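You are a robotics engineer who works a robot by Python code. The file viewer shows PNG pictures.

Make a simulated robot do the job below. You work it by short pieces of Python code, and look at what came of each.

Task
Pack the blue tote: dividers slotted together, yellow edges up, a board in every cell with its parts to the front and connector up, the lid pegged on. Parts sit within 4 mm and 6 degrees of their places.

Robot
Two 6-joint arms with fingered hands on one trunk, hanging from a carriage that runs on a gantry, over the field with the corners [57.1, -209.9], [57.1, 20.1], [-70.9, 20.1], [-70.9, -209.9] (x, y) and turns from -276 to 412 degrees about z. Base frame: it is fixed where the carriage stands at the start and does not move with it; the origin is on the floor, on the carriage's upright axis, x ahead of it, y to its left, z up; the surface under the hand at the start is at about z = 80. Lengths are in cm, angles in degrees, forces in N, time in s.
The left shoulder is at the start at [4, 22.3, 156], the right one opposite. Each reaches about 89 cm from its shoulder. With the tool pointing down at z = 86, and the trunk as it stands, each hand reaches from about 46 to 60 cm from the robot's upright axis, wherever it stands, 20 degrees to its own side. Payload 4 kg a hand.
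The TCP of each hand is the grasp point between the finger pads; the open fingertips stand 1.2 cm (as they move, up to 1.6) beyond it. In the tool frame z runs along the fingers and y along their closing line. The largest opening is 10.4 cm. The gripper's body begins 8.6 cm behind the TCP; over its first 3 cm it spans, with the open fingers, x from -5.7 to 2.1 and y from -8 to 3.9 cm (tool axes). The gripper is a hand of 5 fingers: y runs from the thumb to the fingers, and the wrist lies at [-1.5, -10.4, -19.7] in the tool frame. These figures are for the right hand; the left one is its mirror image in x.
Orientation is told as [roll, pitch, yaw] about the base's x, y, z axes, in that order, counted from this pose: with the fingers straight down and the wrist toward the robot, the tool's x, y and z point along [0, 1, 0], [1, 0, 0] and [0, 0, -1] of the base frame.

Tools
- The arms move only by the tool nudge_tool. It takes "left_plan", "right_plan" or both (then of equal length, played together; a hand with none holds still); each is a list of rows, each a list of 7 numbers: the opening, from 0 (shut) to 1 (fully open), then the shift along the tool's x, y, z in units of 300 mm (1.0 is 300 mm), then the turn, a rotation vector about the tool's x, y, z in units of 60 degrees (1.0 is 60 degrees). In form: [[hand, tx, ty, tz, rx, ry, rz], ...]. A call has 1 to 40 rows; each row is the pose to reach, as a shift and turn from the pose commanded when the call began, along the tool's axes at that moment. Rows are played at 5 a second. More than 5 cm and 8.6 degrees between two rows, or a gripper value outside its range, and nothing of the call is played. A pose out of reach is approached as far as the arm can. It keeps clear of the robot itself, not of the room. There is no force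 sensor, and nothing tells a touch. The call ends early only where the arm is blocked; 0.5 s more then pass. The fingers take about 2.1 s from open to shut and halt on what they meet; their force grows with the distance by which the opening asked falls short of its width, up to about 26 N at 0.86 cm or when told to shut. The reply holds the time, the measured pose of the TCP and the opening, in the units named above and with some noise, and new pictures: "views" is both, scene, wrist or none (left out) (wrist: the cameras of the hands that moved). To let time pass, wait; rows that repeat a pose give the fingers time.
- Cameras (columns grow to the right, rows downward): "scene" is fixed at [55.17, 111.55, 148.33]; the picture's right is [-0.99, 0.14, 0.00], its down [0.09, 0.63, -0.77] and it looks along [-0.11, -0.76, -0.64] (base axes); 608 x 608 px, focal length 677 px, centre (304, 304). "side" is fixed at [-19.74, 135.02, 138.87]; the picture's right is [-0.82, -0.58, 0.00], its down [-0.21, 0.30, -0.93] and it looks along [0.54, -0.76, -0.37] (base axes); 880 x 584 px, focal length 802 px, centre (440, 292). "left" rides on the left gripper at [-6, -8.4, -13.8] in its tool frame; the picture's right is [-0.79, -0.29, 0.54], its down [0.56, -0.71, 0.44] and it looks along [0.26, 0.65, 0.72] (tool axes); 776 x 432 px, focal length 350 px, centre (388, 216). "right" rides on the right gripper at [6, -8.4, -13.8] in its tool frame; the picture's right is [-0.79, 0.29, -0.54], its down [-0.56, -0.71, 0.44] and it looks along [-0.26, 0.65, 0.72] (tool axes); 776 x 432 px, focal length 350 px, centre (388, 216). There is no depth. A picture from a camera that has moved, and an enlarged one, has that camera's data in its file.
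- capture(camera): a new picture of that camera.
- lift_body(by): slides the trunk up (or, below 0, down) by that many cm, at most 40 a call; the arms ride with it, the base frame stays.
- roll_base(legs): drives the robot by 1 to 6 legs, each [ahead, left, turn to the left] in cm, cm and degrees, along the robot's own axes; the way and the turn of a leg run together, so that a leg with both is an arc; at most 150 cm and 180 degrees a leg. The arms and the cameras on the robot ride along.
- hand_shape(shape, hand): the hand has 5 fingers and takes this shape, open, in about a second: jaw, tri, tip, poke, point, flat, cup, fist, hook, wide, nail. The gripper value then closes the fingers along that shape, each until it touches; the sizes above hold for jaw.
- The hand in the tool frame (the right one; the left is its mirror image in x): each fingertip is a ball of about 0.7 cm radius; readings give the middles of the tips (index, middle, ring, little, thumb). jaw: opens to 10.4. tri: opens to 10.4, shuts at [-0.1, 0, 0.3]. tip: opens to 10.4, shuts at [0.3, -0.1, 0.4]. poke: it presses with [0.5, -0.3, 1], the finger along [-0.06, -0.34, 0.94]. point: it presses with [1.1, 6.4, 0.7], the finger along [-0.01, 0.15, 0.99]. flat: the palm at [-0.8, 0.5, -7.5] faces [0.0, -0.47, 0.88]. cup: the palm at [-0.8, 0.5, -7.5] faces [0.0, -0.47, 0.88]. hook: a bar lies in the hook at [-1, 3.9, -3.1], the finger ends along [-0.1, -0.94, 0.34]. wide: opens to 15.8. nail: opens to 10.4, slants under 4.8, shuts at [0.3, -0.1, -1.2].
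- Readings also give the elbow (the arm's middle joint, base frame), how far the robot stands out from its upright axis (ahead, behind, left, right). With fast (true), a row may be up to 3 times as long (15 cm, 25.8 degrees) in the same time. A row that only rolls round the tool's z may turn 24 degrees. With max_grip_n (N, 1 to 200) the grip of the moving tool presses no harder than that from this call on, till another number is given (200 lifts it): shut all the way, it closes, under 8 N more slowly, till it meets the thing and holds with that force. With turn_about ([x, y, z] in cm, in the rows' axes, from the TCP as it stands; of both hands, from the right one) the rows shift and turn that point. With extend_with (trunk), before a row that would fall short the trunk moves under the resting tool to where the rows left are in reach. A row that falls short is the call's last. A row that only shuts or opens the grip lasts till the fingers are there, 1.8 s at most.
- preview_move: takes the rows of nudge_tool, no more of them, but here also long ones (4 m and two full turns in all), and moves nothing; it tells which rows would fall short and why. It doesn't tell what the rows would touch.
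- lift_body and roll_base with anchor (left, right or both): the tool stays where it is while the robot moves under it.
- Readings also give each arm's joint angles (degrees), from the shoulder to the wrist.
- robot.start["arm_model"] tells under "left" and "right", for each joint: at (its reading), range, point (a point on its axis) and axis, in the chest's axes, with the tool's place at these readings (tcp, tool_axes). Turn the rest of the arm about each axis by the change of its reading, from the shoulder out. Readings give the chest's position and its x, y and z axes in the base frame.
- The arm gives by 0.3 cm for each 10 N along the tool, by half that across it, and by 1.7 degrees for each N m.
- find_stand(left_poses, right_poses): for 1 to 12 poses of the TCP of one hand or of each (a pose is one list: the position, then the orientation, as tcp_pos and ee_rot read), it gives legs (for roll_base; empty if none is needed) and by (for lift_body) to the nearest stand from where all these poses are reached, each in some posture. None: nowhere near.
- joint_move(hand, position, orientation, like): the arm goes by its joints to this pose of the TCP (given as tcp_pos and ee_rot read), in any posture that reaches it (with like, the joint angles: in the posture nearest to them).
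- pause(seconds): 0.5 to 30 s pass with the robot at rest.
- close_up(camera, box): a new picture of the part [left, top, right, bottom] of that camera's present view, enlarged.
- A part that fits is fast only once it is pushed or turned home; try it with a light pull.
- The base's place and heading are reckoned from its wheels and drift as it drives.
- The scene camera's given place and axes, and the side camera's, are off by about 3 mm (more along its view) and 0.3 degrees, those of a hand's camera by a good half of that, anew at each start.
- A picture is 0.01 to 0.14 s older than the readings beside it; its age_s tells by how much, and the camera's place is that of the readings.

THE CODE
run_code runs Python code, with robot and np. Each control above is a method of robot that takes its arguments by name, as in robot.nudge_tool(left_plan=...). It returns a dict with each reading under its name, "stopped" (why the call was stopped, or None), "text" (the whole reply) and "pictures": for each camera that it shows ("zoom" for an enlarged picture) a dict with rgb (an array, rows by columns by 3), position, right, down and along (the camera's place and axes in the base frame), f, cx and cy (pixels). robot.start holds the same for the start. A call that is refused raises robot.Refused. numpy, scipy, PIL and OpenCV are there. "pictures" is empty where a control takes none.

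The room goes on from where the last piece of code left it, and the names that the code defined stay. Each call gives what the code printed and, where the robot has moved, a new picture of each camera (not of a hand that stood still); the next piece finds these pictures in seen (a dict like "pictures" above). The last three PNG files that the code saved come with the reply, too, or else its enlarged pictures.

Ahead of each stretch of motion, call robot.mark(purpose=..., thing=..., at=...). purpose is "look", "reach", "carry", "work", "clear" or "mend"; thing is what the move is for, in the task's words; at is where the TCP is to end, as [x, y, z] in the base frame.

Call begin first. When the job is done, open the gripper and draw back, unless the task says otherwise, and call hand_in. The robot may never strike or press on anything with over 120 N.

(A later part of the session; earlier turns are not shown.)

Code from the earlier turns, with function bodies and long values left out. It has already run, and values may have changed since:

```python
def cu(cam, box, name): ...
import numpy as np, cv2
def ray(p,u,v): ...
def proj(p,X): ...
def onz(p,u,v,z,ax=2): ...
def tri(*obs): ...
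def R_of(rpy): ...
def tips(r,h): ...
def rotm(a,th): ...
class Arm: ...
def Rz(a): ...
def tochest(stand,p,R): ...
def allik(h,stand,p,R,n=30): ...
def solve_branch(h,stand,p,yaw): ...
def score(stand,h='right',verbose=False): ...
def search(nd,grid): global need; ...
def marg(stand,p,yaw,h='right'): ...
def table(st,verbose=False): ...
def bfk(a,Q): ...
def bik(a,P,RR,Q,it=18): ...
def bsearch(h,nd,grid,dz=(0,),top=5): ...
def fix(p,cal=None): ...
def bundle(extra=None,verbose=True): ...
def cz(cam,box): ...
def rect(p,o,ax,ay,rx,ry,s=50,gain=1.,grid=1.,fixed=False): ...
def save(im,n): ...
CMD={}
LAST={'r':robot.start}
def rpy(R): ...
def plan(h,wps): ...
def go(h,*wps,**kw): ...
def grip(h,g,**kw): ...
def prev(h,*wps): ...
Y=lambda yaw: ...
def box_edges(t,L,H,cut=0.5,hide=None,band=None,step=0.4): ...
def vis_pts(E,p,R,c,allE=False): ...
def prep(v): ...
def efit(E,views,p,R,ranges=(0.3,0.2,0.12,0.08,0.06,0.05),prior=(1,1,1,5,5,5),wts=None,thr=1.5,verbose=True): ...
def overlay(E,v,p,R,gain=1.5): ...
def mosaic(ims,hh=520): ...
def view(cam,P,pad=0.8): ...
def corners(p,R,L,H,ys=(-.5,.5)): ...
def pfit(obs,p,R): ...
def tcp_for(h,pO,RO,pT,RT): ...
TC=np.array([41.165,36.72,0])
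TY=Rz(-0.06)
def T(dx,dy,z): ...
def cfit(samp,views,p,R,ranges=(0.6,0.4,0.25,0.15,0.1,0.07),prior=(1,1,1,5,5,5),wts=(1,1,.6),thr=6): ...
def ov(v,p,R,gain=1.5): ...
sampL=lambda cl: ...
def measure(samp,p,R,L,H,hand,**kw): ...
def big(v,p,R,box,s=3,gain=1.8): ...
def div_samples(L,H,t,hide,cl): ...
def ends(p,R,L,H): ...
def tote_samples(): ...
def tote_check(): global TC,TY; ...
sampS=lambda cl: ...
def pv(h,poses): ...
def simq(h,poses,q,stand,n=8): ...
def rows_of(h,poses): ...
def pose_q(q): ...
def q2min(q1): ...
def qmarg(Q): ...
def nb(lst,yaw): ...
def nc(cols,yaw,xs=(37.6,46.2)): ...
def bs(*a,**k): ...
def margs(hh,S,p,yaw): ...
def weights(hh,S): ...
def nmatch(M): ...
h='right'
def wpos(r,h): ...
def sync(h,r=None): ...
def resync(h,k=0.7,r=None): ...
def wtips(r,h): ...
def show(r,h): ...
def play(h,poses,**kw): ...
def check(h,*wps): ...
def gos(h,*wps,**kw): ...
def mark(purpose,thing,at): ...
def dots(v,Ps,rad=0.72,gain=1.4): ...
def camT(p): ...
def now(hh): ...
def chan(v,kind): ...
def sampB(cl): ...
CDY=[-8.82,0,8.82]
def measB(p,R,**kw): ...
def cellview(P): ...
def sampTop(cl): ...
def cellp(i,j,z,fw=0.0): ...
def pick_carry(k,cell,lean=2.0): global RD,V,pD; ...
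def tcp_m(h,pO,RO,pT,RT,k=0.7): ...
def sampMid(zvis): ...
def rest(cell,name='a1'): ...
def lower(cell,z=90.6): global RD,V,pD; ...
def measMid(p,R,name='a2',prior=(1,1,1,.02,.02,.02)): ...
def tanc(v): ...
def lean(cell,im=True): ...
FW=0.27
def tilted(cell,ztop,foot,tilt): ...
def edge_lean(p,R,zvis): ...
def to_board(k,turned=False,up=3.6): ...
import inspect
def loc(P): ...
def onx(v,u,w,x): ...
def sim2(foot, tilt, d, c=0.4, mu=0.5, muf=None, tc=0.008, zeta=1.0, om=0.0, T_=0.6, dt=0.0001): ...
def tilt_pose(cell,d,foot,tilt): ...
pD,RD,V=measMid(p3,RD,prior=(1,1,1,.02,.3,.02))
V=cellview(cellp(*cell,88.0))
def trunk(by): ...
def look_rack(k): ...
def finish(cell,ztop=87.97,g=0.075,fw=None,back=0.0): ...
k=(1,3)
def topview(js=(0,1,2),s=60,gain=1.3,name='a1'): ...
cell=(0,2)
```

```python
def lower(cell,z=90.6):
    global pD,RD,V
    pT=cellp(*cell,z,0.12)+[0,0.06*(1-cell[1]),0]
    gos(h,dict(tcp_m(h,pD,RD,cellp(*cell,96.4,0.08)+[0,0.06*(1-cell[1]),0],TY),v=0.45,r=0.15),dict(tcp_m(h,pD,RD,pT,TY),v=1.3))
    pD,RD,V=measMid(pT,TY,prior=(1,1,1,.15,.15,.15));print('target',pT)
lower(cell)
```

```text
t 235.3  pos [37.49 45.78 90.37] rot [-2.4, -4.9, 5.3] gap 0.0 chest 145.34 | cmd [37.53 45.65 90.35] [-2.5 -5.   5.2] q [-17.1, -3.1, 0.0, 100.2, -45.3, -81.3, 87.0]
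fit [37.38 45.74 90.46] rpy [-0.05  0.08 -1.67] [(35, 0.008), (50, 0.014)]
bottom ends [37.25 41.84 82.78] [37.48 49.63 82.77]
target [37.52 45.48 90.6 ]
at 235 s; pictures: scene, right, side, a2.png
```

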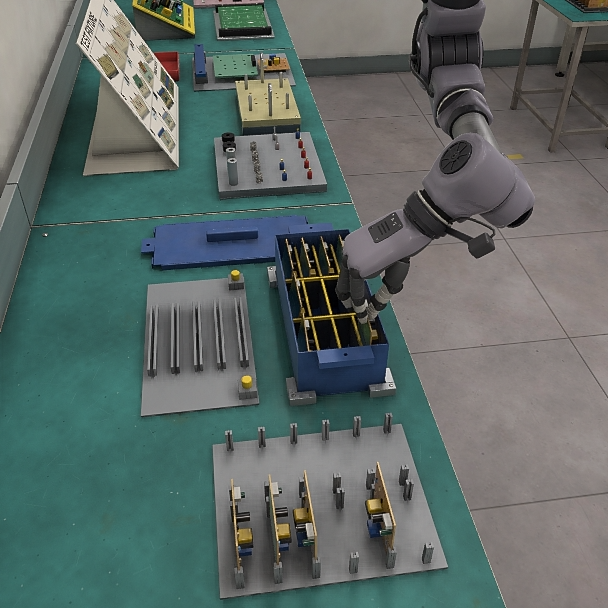

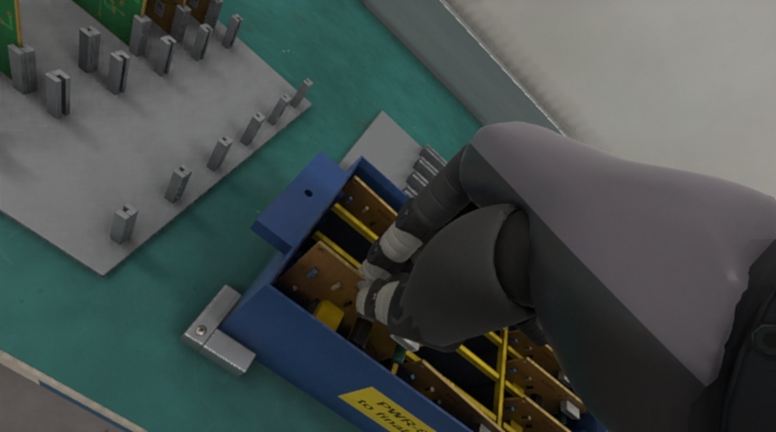

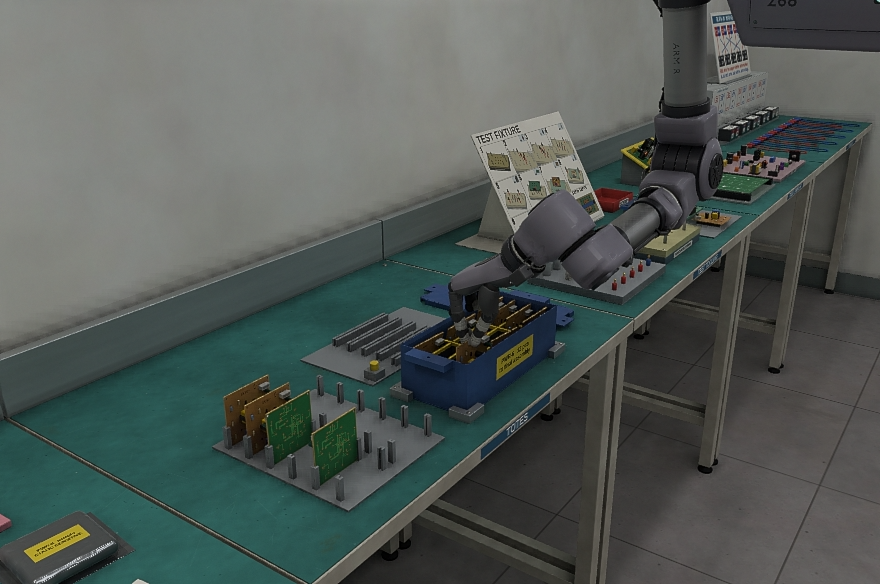

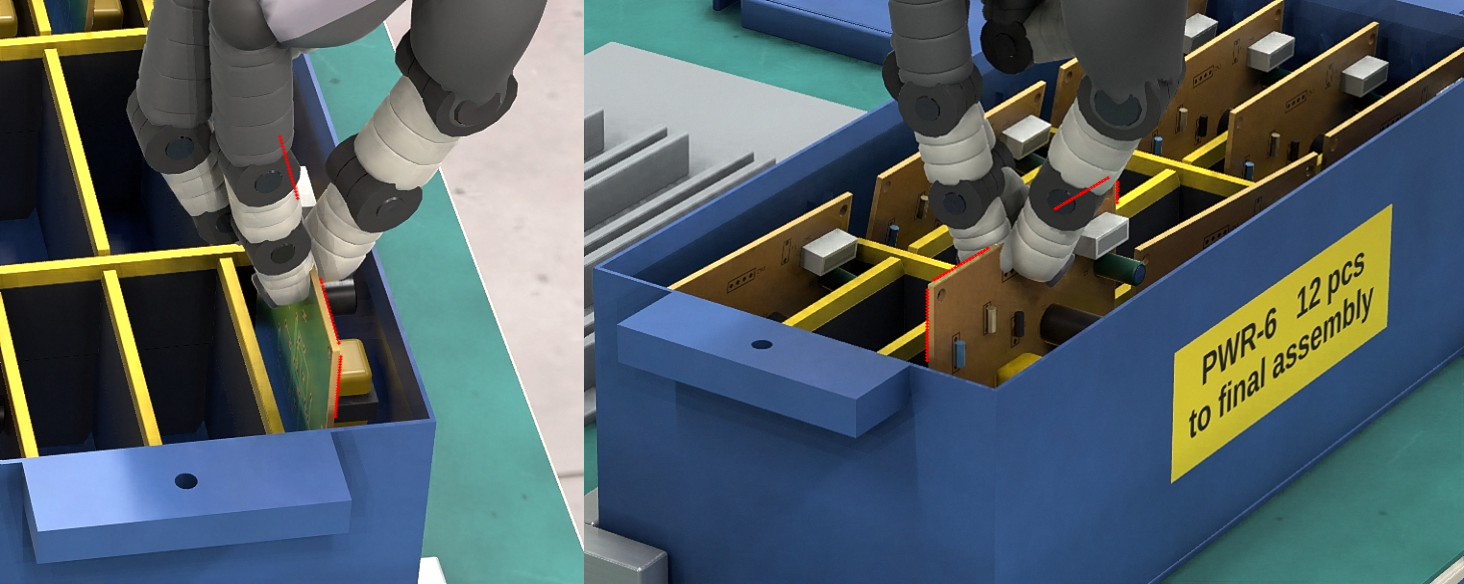

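```python
def finish(cell,ztop=87.97,g=0.075,fw=None,back=0.0,dyaw=0.):
    global pD,RD
    fw=FW if fw is None else fw
    r=gos(h,dict(tcp_for(h,pD,RD,cellp(*cell,ztop,fw),TY@Rz(dyaw)),v=0.7))
    V=cellview(cellp(*cell,88.0))
    pD,RD=cfit(sampMid(1.5),V,cellp(*cell,88.01,fw),TY,wts=(1,1),ranges=(.25,.15,.1,.07),prior=(1,1,1,.02,.02,.15));print('wanted',cellp(*cell,88.01,fw))
    save(mosaic([ov(v,pD,RD) for v in V],584),'a3')
    if abs(wpos(r,h)[2]-CMD[h][0][2])>0.4 or pD[2]>88.2: raise RuntimeError('held up')
    mark('clear','board',CMD[h][0]+[0,0,3.6])
    p,R=CMD[h]
    play(h,[(p+[back*0.3,0,-0.08],R,g),(p+[back,0,-0.12],R,g)])
finish(cell,g=0.06,back=0.1)
_=tote_check()
V=cellview(cellp(*cell,88.0));save(mosaic([v['rgb'] for v in V],584),'a2');print(wtips(LAST['r'],h)[[0,1,4]])
```

```text
t 236.6  pos [37.62 45.44 87.79] rot [-2.4, -4.9, 6.5] gap 0.0 chest 145.35 | cmd [37.53 45.46 87.86] [-2.4 -5.1  6.8] q [-17.4, -2.5, 0.0, 95.9, -45.4, -77.3, 89.6]
fit [37.37 46.   88.08] rpy [-0.   -0.   -3.13] [(18, 0.014), (23, 0.009)]
wanted [37.37 45.54 88.01]
t 238.3  pos [37.86 45.56 87.89] rot [-2.3, -4.9, 6.5] gap 0.84 chest 145.48 | cmd [37.63 45.46 87.74] [-2.4 -5.1  6.8] q [-17.3, -2.3, 0.0, 95.7, -45.2, -77.2, 89.7]
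tote shift [-0.01 -0.   -0.  ] n 13 rms px 0.41
[[38.82 46.31 87.57]
 [38.98 44.68 87.62]
 [36.86 45.47 87.63]]
at 238 s; pictures: scene, right, side, a3.png, a2.png
```

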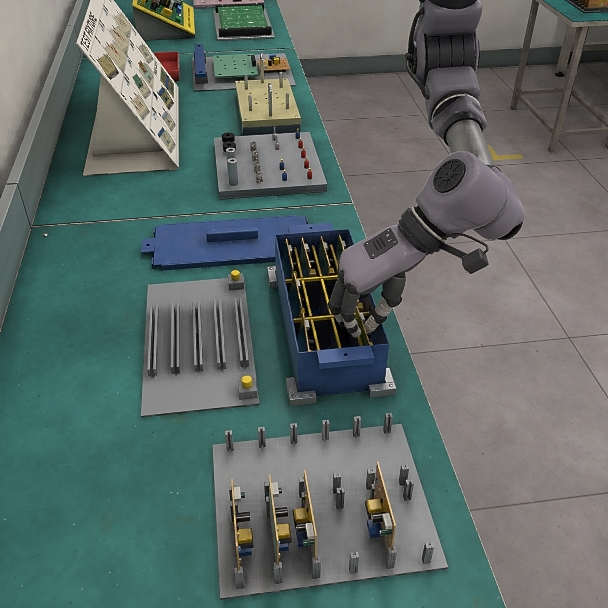

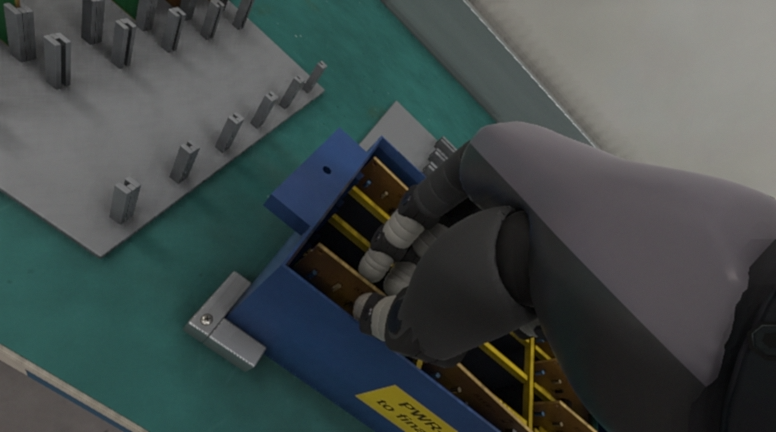

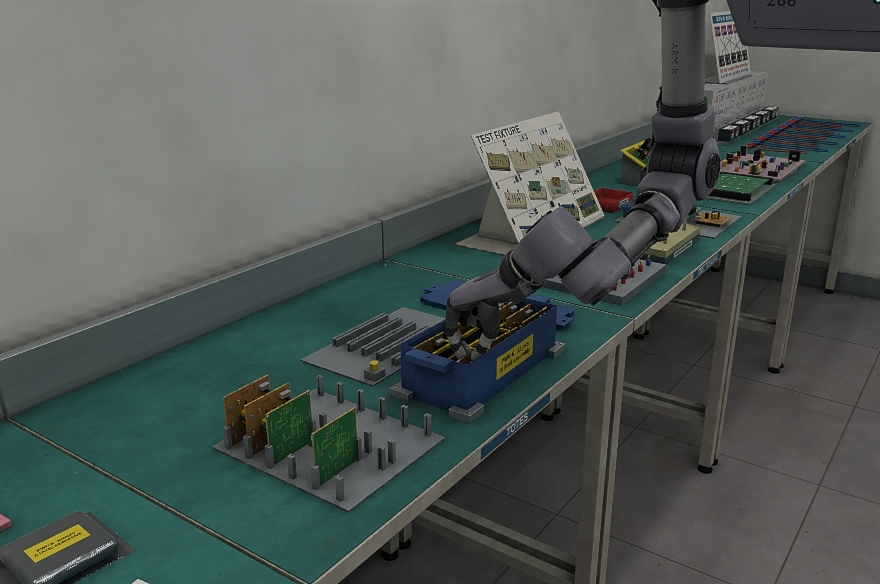

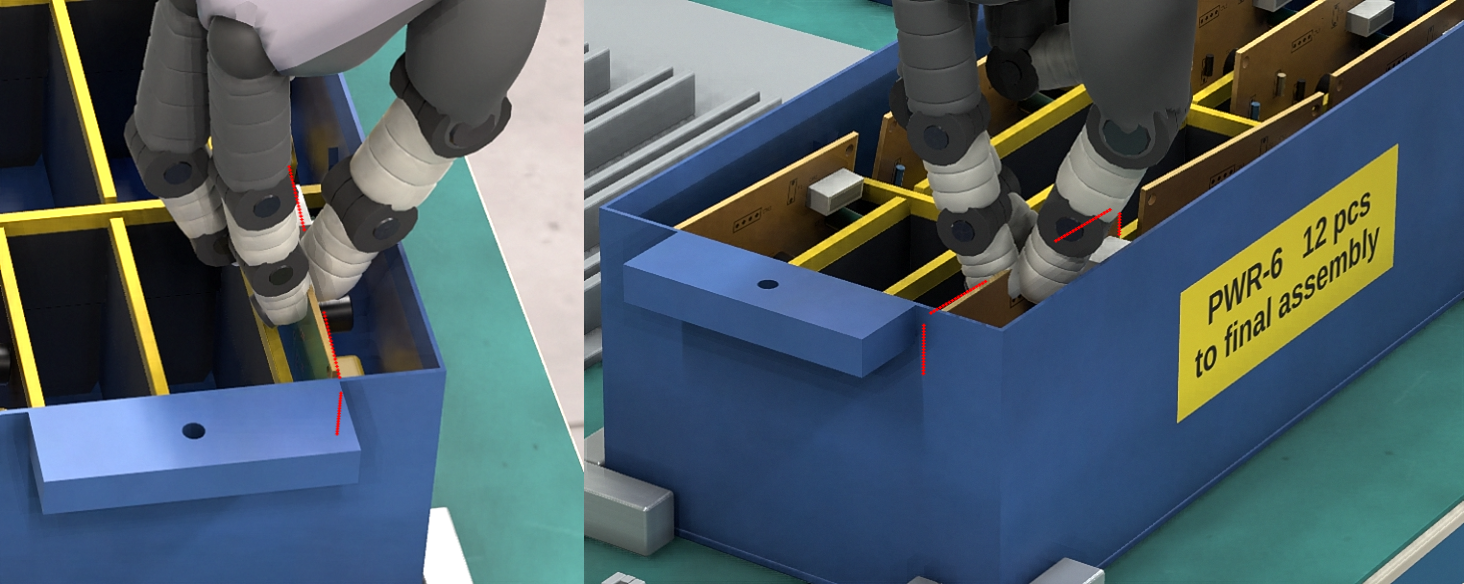

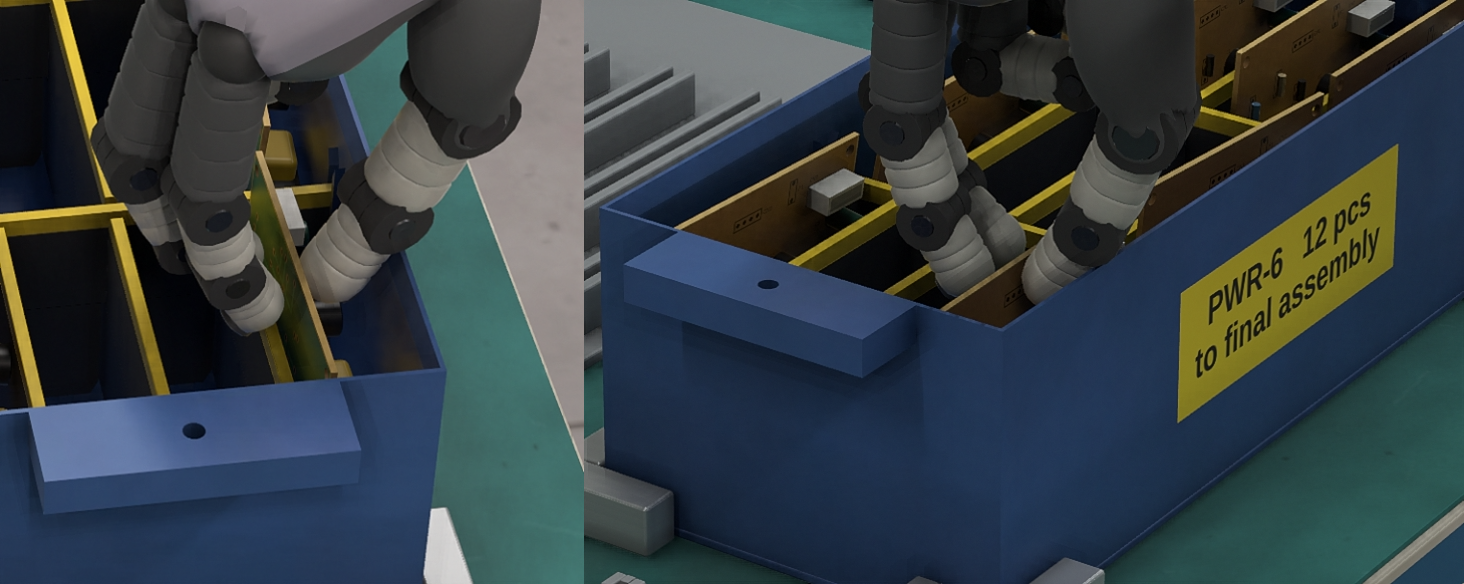

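```python
_=topview((1,2));print(LAST['r']['text'][:1500])
```

```text
time: 238.3
left_tcp_pos: [-31.47, 59.66, 91.85]
left_ee_rot: [3.2, -5.1, -8.3]
left_finger_gap: 0.88
left_shape: tri
left_fingertips: [[-0.59, 1.02, 0.41], [1.04, 1.14, 0.43], [2.62, -0.74, -5.64], [4.2, -1.01, -6.27], [-0.01, -1.17, 0.26]]
left_joint angles: [8.0, 26.2, 0.0, 85.8, 68.3, -95.8, -94.8]
left_elbow: [-38.04, 30.6, 115.49]
right_tcp_pos: [37.74, 45.76, 87.99]
right_ee_rot: [-2.3, -4.9, 6.5]
right_finger_gap: 0.84
right_shape: tri
right_fingertips: [[0.65, 1.01, 0.38], [-0.99, 0.99, 0.4], [-2.59, -0.71, -5.54], [-4.19, -0.89, -6.16], [0.03, -1.02, 0.17]]
right_joint angles: [-17.3, -2.3, 0.0, 95.7, -45.2, -77.2, 89.7]
right_elbow: [20.03, 13.6, 111.88]
right joints allow a turn about the tool's z of: [60.0, -210.0]
trunk travel left (down, up): [-62.7, 17.3]
robot x, y, heading: [-0.63, 17.58, 87.1]
stands out: [46.3, 9.4, 49.3, 42.4]
chest position: [-0.85, 17.75, 145.48]
chest axes: [[0.0421, 0.9991, 0.0002], [-0.9991, 0.0421, -0.0007], [-0.0008, -0.0002, 1.0]]
at 238 s; pictures: a1.png
```

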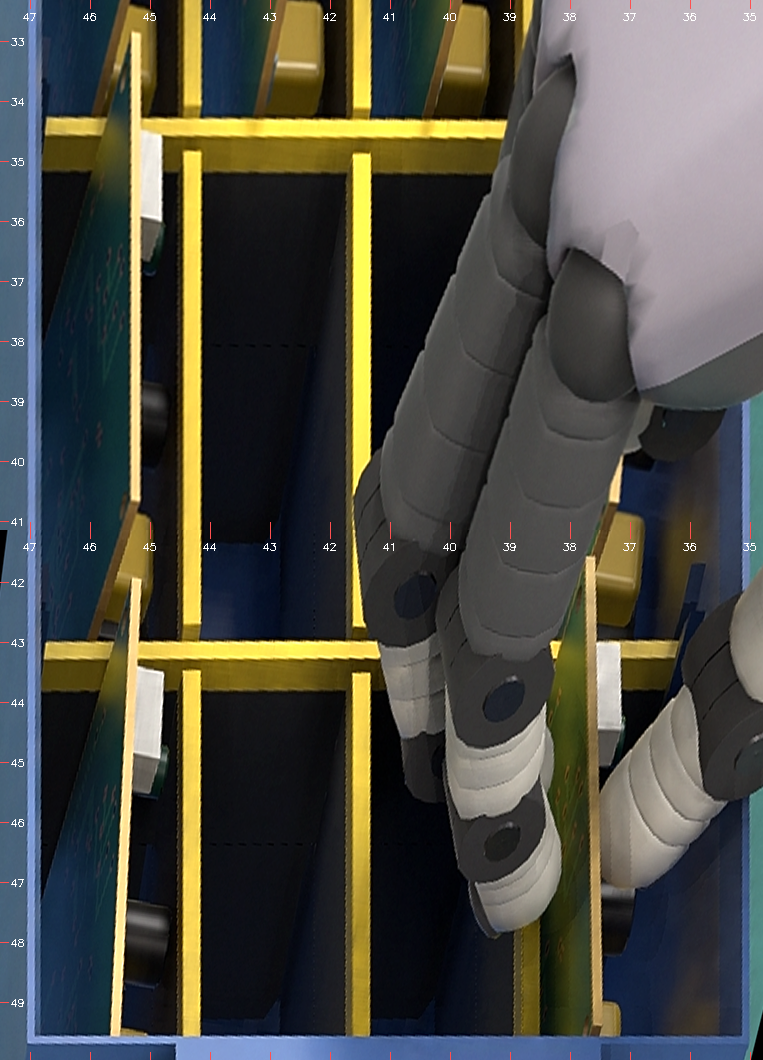

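```python
p,R=CMD[h];RM=R_of([0,-2.5,4])
mark('mend','board',[37.75,36.77,87.8])
gos(h,dict(p=p+[0.15,0,1.9],v=1.0,r=0.4),dict(p=[37.1,36.8,89.6],R=RM,g=0.055,v=3,r=0.3),dict(p=[37.08,36.8,89.2],v=1))
_=tote_check();lean((0,2))
print(wtips(LAST['r'],h)[[0,1,4]])
V=cellview(cellp(0,1,88.0));save(mosaic([v['rgb'] for v in V],584),'a2');_=topview((2,))
```

```text
t 239.9  pos [37.03 36.91 89.16] rot [0.1, -2.4, 3.9] gap 0.79 chest 145.48 | cmd [37.08 36.8  89.2 ] [ 0.  -2.5  4. ] q [-32.4, -2.2, 0.0, 108.6, -42.6, -74.9, 93.6]
tote shift [-0.05  0.01  0.16] n 10 rms px 0.09
(0, 2) {'top': -0.97, 'y': 0.02, 'yaw': 0.44, 'lean_edge': -7.4, 'lean_corner': 8.22, 'lean_from_top': 8.63}
[[38.01 37.63 88.82]
 [38.1  35.99 88.8 ]
 [36.02 36.87 88.95]]
at 240 s; pictures: scene, right, side, a2.png, a1.png
```

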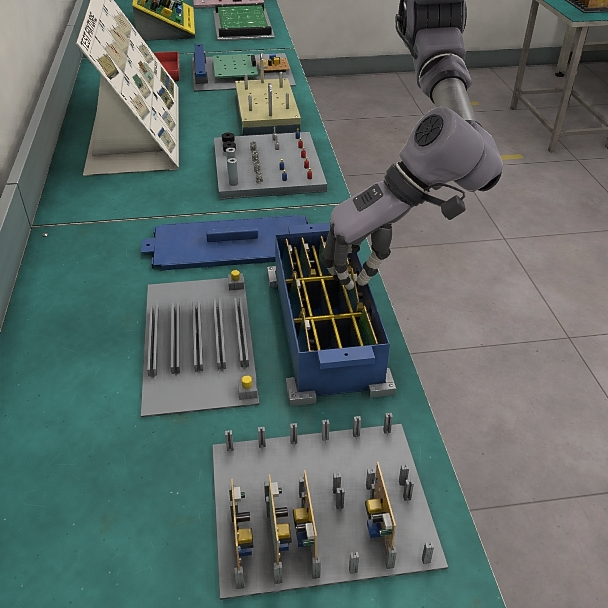

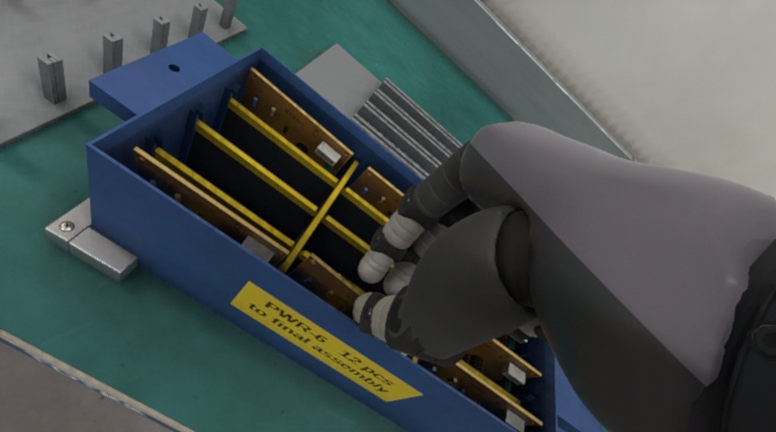

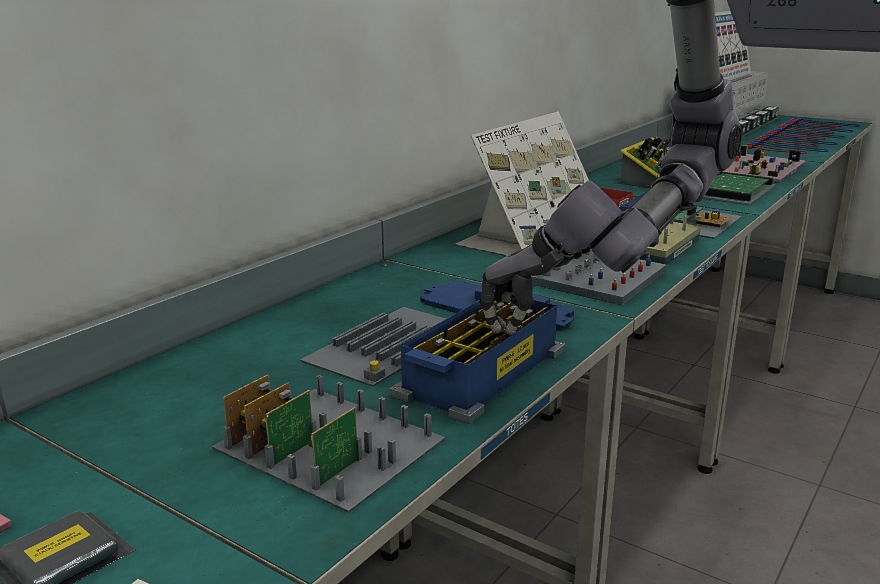

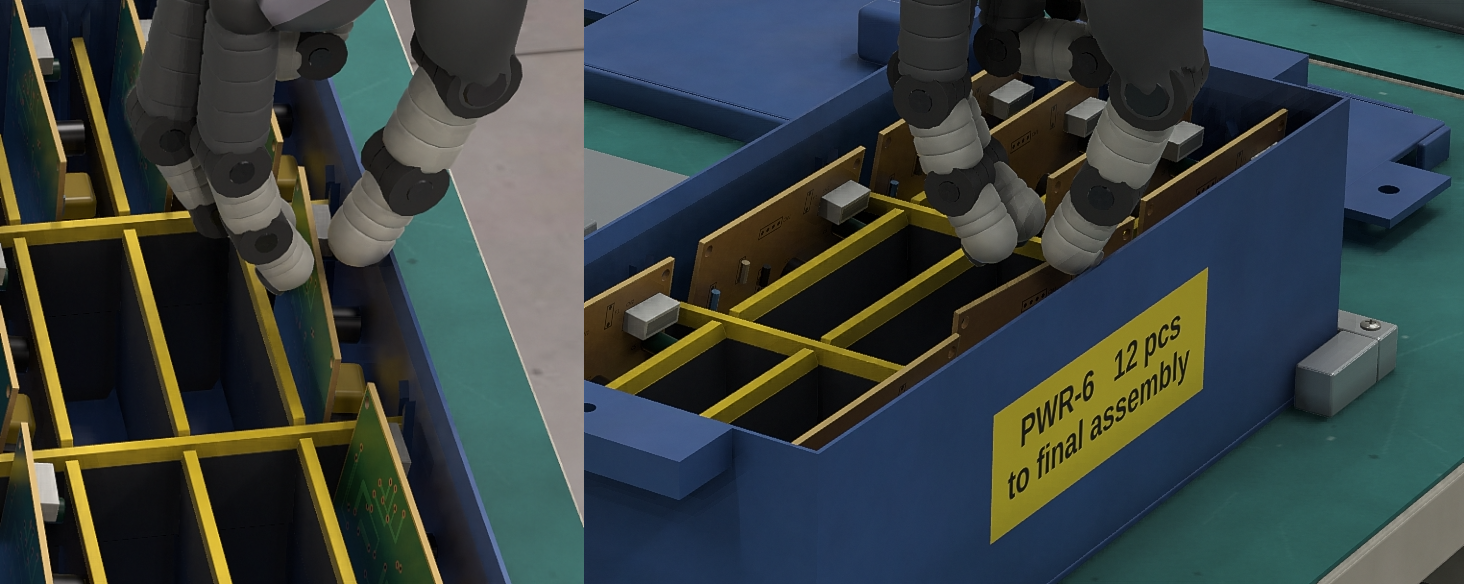

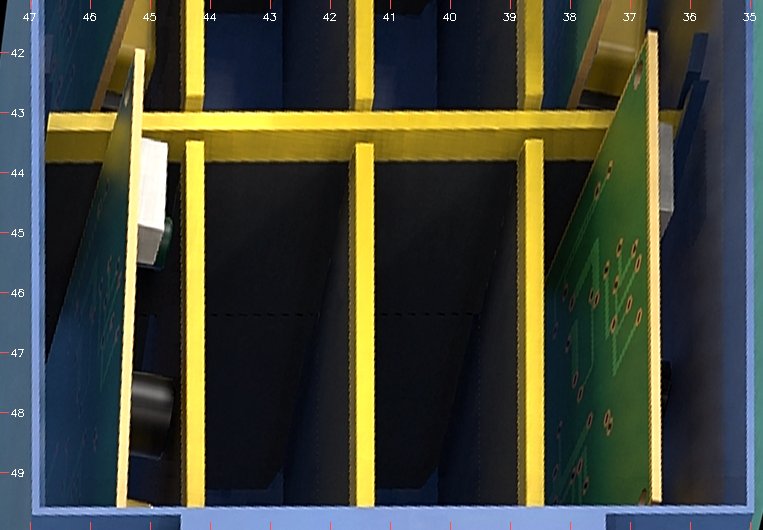

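```python
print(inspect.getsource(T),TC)
TC0=np.array(TC).copy()
RM=R_of([0,11,5])
gos(h,dict(p=[37.25,36.8,88.8],R=RM,v=1,r=0.1),dict(p=[37.36,36.8,88.35],v=0.4,r=0.1),dict(p=[37.56,36.8,87.87],v=0.4))
print(wtips(LAST['r'],h)[[0,1,4]]);_=tote_check()
V=cellview(cellp(0,1,88.0));save(mosaic([v['rgb'] for v in V],584),'a2')
```

```text
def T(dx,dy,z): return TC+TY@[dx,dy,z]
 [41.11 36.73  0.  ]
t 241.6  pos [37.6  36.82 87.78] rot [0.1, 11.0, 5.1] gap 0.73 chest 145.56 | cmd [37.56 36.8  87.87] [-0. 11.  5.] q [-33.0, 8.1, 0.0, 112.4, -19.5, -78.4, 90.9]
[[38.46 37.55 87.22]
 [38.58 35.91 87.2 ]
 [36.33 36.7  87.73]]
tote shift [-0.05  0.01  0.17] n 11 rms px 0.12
at 242 s; pictures: scene, right, side, a2.png
```

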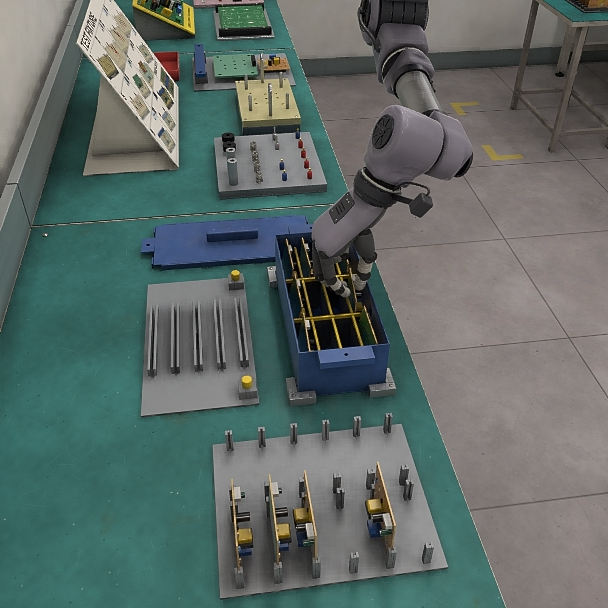

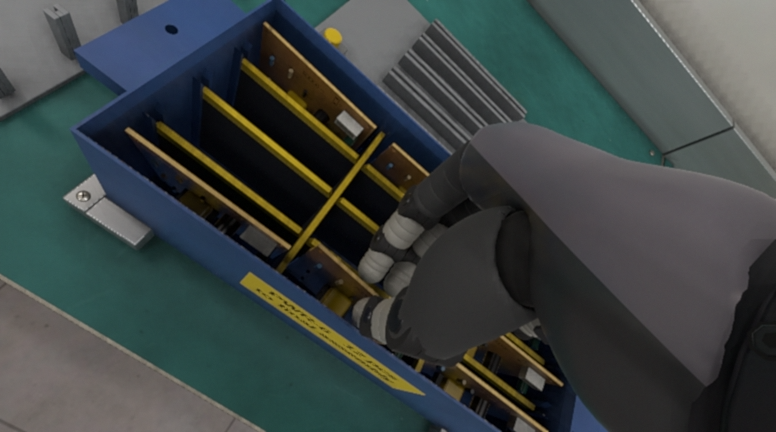

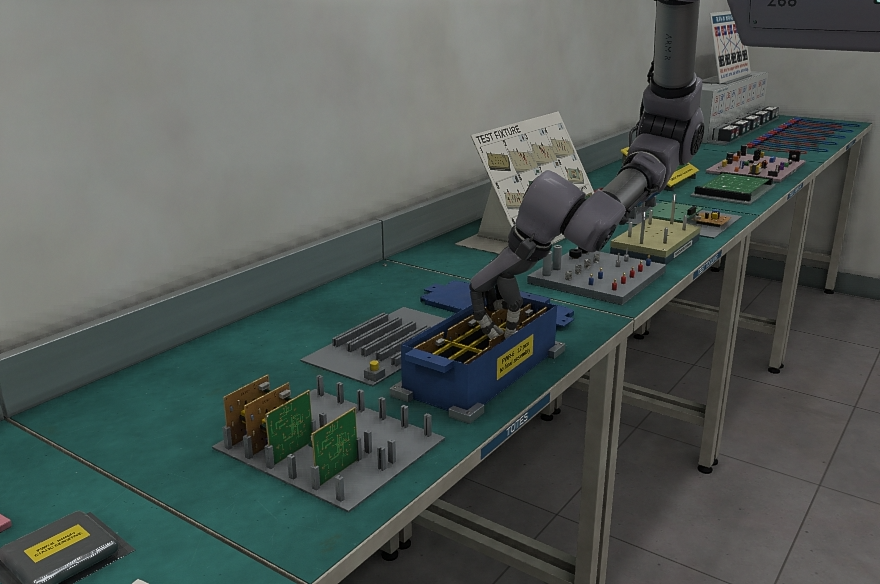

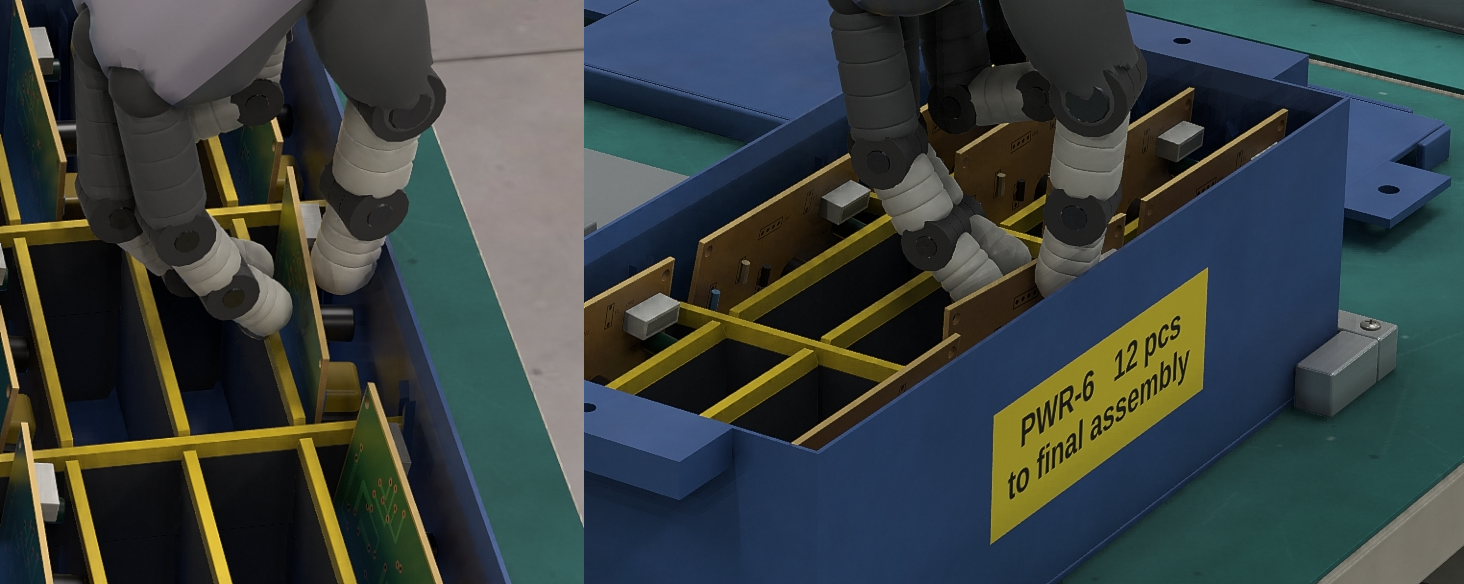

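```python
cell=(0,1)
grip(h,0.0);p,R=CMD[h]
gos(h,dict(p=p+[-0.1,0,0.4],v=0.4,r=0.05),dict(p=p+[-0.27,0,0.3],v=0.3,r=0.05),dict(p=p+[-0.27,0,-0.08],v=0.3))
print(wtips(LAST['r'],h)[[0,1,4]]);_=tote_check()
V=cellview(cellp(*cell,88.0))
pD,RD=cfit(sampMid(1.5),V,cellp(*cell,88.01,0.37),TY,wts=(1,1),ranges=(.3,.25,.15,.1,.07),prior=(1,1,1,.02,.3,.3));print('wanted',cellp(*cell,88.01,0.37))
save(mosaic([ov(v,pD,RD) for v in V],584),'a3');_=topview((1,))
```

```text
t 242.5  pos [37.57 36.83 87.77] rot [0.1, 11.0, 5.1] gap 0.0 chest 145.56 | cmd [37.56 36.8  87.87] [-0. 11.  5.] q [-33.0, 8.0, 0.0, 112.4, -19.6, -78.4, 90.9]
t 243.5  pos [37.32 36.77 87.81] rot [0.1, 10.9, 5.1] gap 0.0 chest 145.56 | cmd [37.29 36.8  87.79] [-0. 11.  5.] q [-32.7, 7.2, 0.0, 112.4, -20.4, -78.5, 90.4]
[[37.75 37.4  87.37]
 [37.92 35.77 87.36]
 [36.82 36.77 87.76]]
tote shift [-0.05  0.01  0.16] n 11 rms px 0.1
fit [37.29 36.87 88.12] rpy [-0.    0.13 -0.65] [(48, 0.018), (44, 0.008)]
wanted [37.21 36.72 88.01]
at 244 s; pictures: scene, right, side, a3.png, a1.png
```

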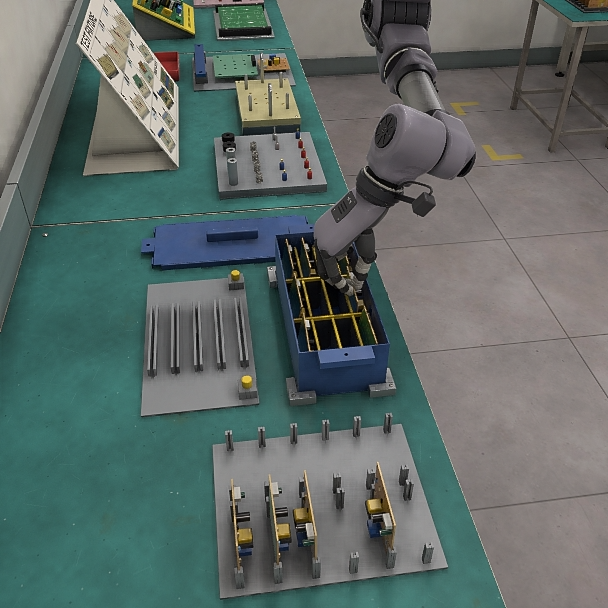

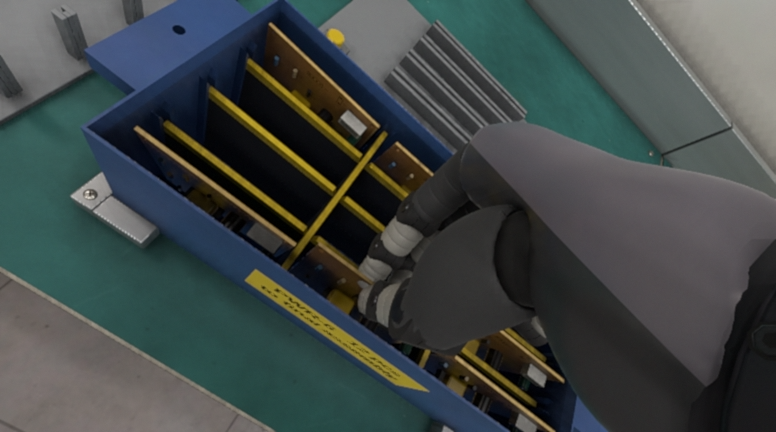

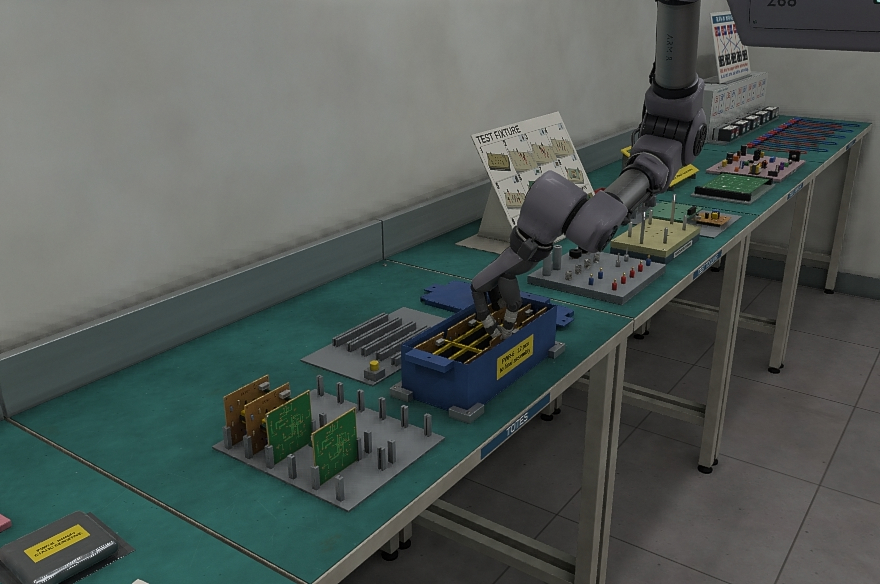

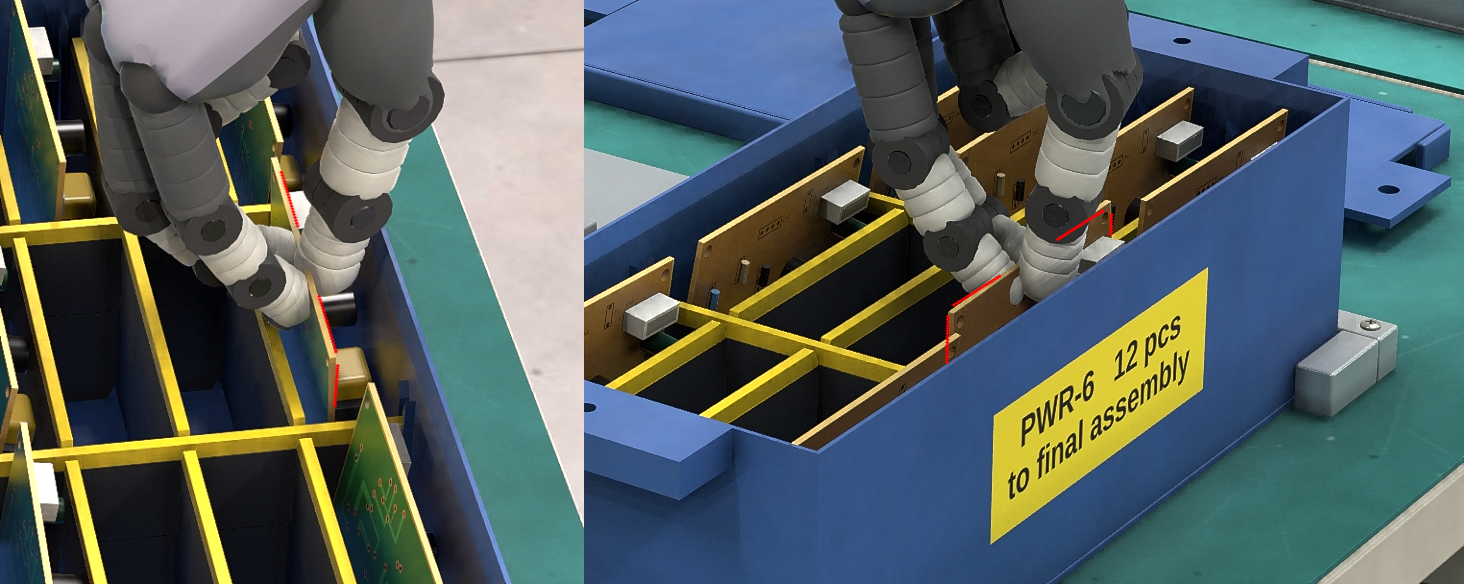

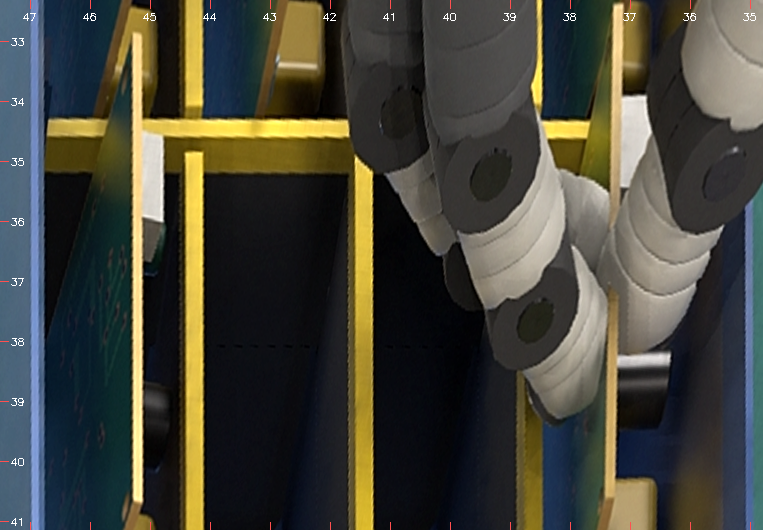

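```python
p,R=CMD[h]
gos(h,dict(p=p+[-0.03,0,-0.3],v=0.3))
print(wtips(LAST['r'],h)[[0,1,4]]);_=tote_check()
V=cellview(cellp(*cell,88.0))
pD,RD=cfit(sampMid(1.5),V,cellp(*cell,88.01,0.33),TY,wts=(1,1),ranges=(.3,.25,.15,.1,.07),prior=(1,1,1,.5,.3,.3));print('wanted',cellp(*cell,88.01,0.37))
save(mosaic([ov(v,pD,RD) for v in V],584),'a3');_=topview((1,))
```

```text
t 244.3  pos [37.48 36.85 87.8 ] rot [0.2, 10.9, 5.1] gap 0.0 chest 145.57 | cmd [37.26 36.8  87.49] [-0. 11.  5.] q [-32.8, 7.1, 0.0, 112.0, -20.5, -78.0, 90.6]
[[37.91 37.48 87.36]
 [38.08 35.85 87.35]
 [36.98 36.85 87.75]]
tote shift [-0.06  0.01  0.16] n 11 rms px 0.11
fit [37.29 36.87 88.05] rpy [ 0.64  0.07 -0.15] [(48, 0.018), (43, 0.008)]
wanted [37.21 36.72 88.01]
at 244 s; pictures: scene, side, a3.png, a1.png
```

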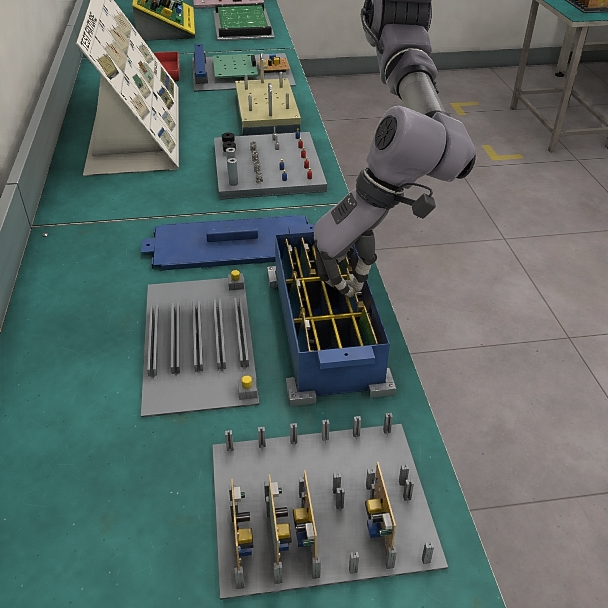

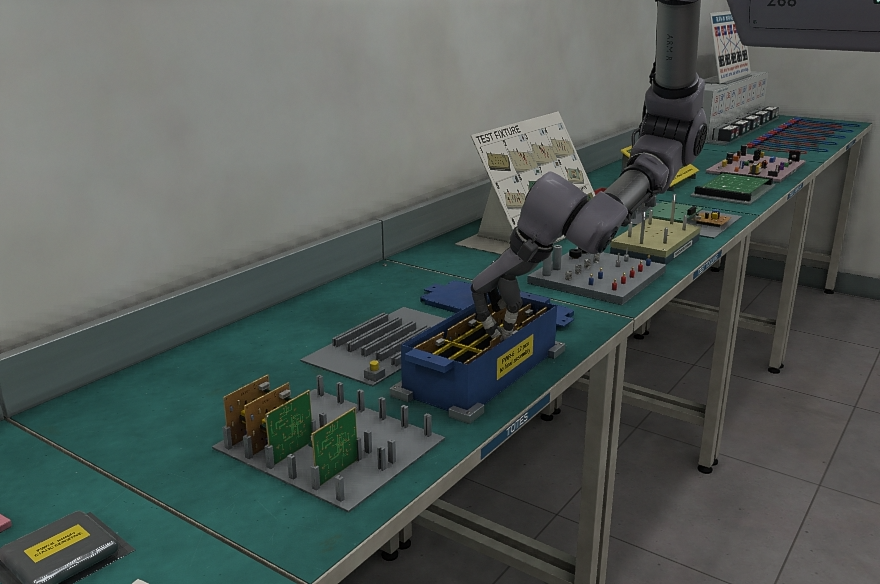

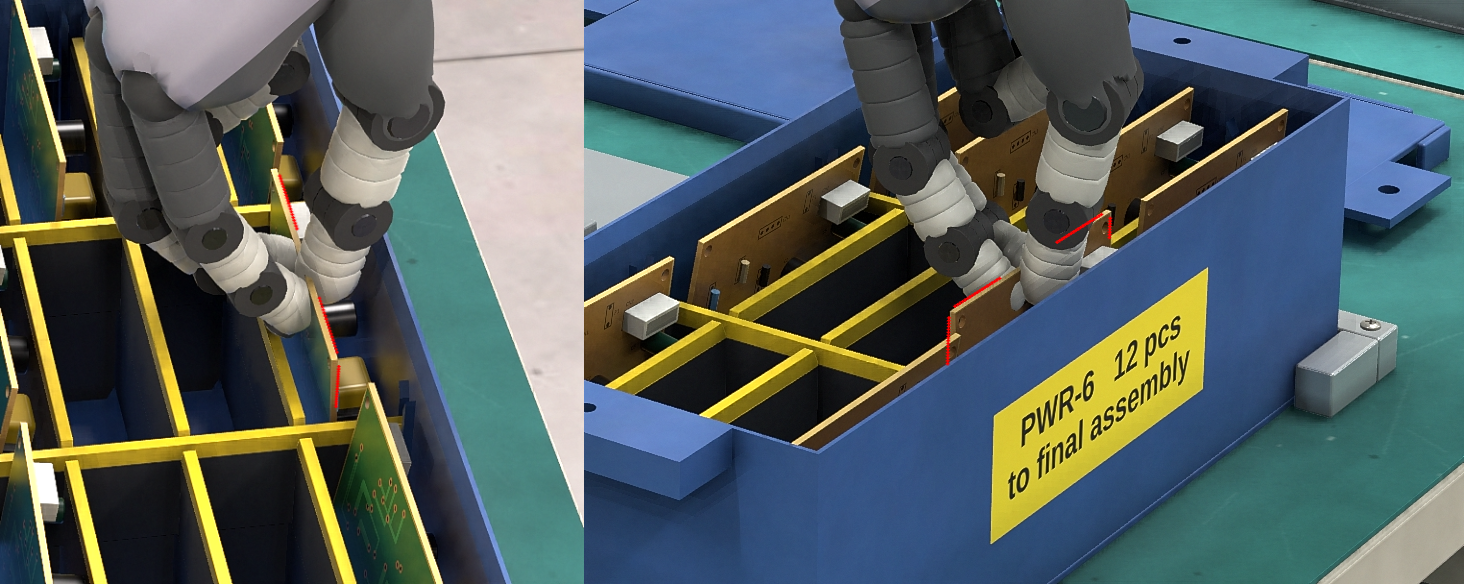

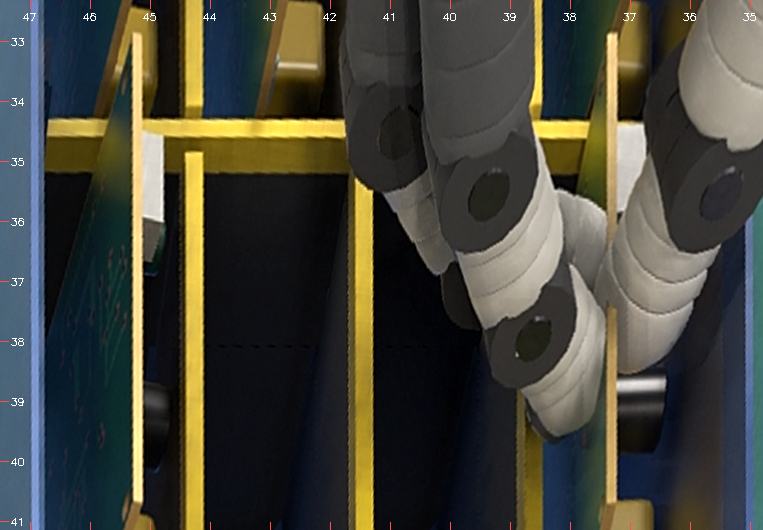

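```python
p,R=CMD[h]
play(h,[(p+[0.04,0,0.03],R,0.045),(p+[0.13,0,0.08],R,0.045)])
p,R=CMD[h];mark('mend','board',[37.3,45.55,87.7])
gos(h,dict(p=p+[-0.1,0,1.0],v=0.35,r=0.1),dict(p=p+[-0.1,0,2.3],v=1.0,r=0.4),dict(p=[37.1,45.55,89.8],v=3,r=0.3),dict(p=[37.05,45.55,89.2],v=0.8))
print(wtips(LAST['r'],h)[[0,1,4]]);_=tote_check()
V=cellview(cellp(0,2,88.0));save(mosaic([dots(v,wtips(LAST['r'],h)[[0,1,4]]) for v in V],584),'a2');_=topview((1,2))
```

```text
t 245.4  pos [37.46 36.79 87.36] rot [0.0, 11.1, 5.0] gap 0.43 chest 145.56 | cmd [37.39 36.8  87.57] [-0. 11.  5.] q [-32.7, 7.4, 0.0, 111.8, -20.1, -77.9, 90.7]
t 247.7  pos [37.2  45.64 89.1 ] rot [0.0, 11.1, 5.0] gap 0.38 chest 145.56 | cmd [37.05 45.55 89.2 ] [-0. 11.  5.] q [-17.8, 5.3, 0.0, 106.0, -20.8, -85.6, 85.4]
[[37.96 46.3  88.49]
 [38.1  44.71 88.53]
 [36.04 45.5  88.98]]
tote shift [-0.06  0.01  0.15] n 13 rms px 0.13
at 248 s; pictures: scene, right, side, a2.png, a1.png
```

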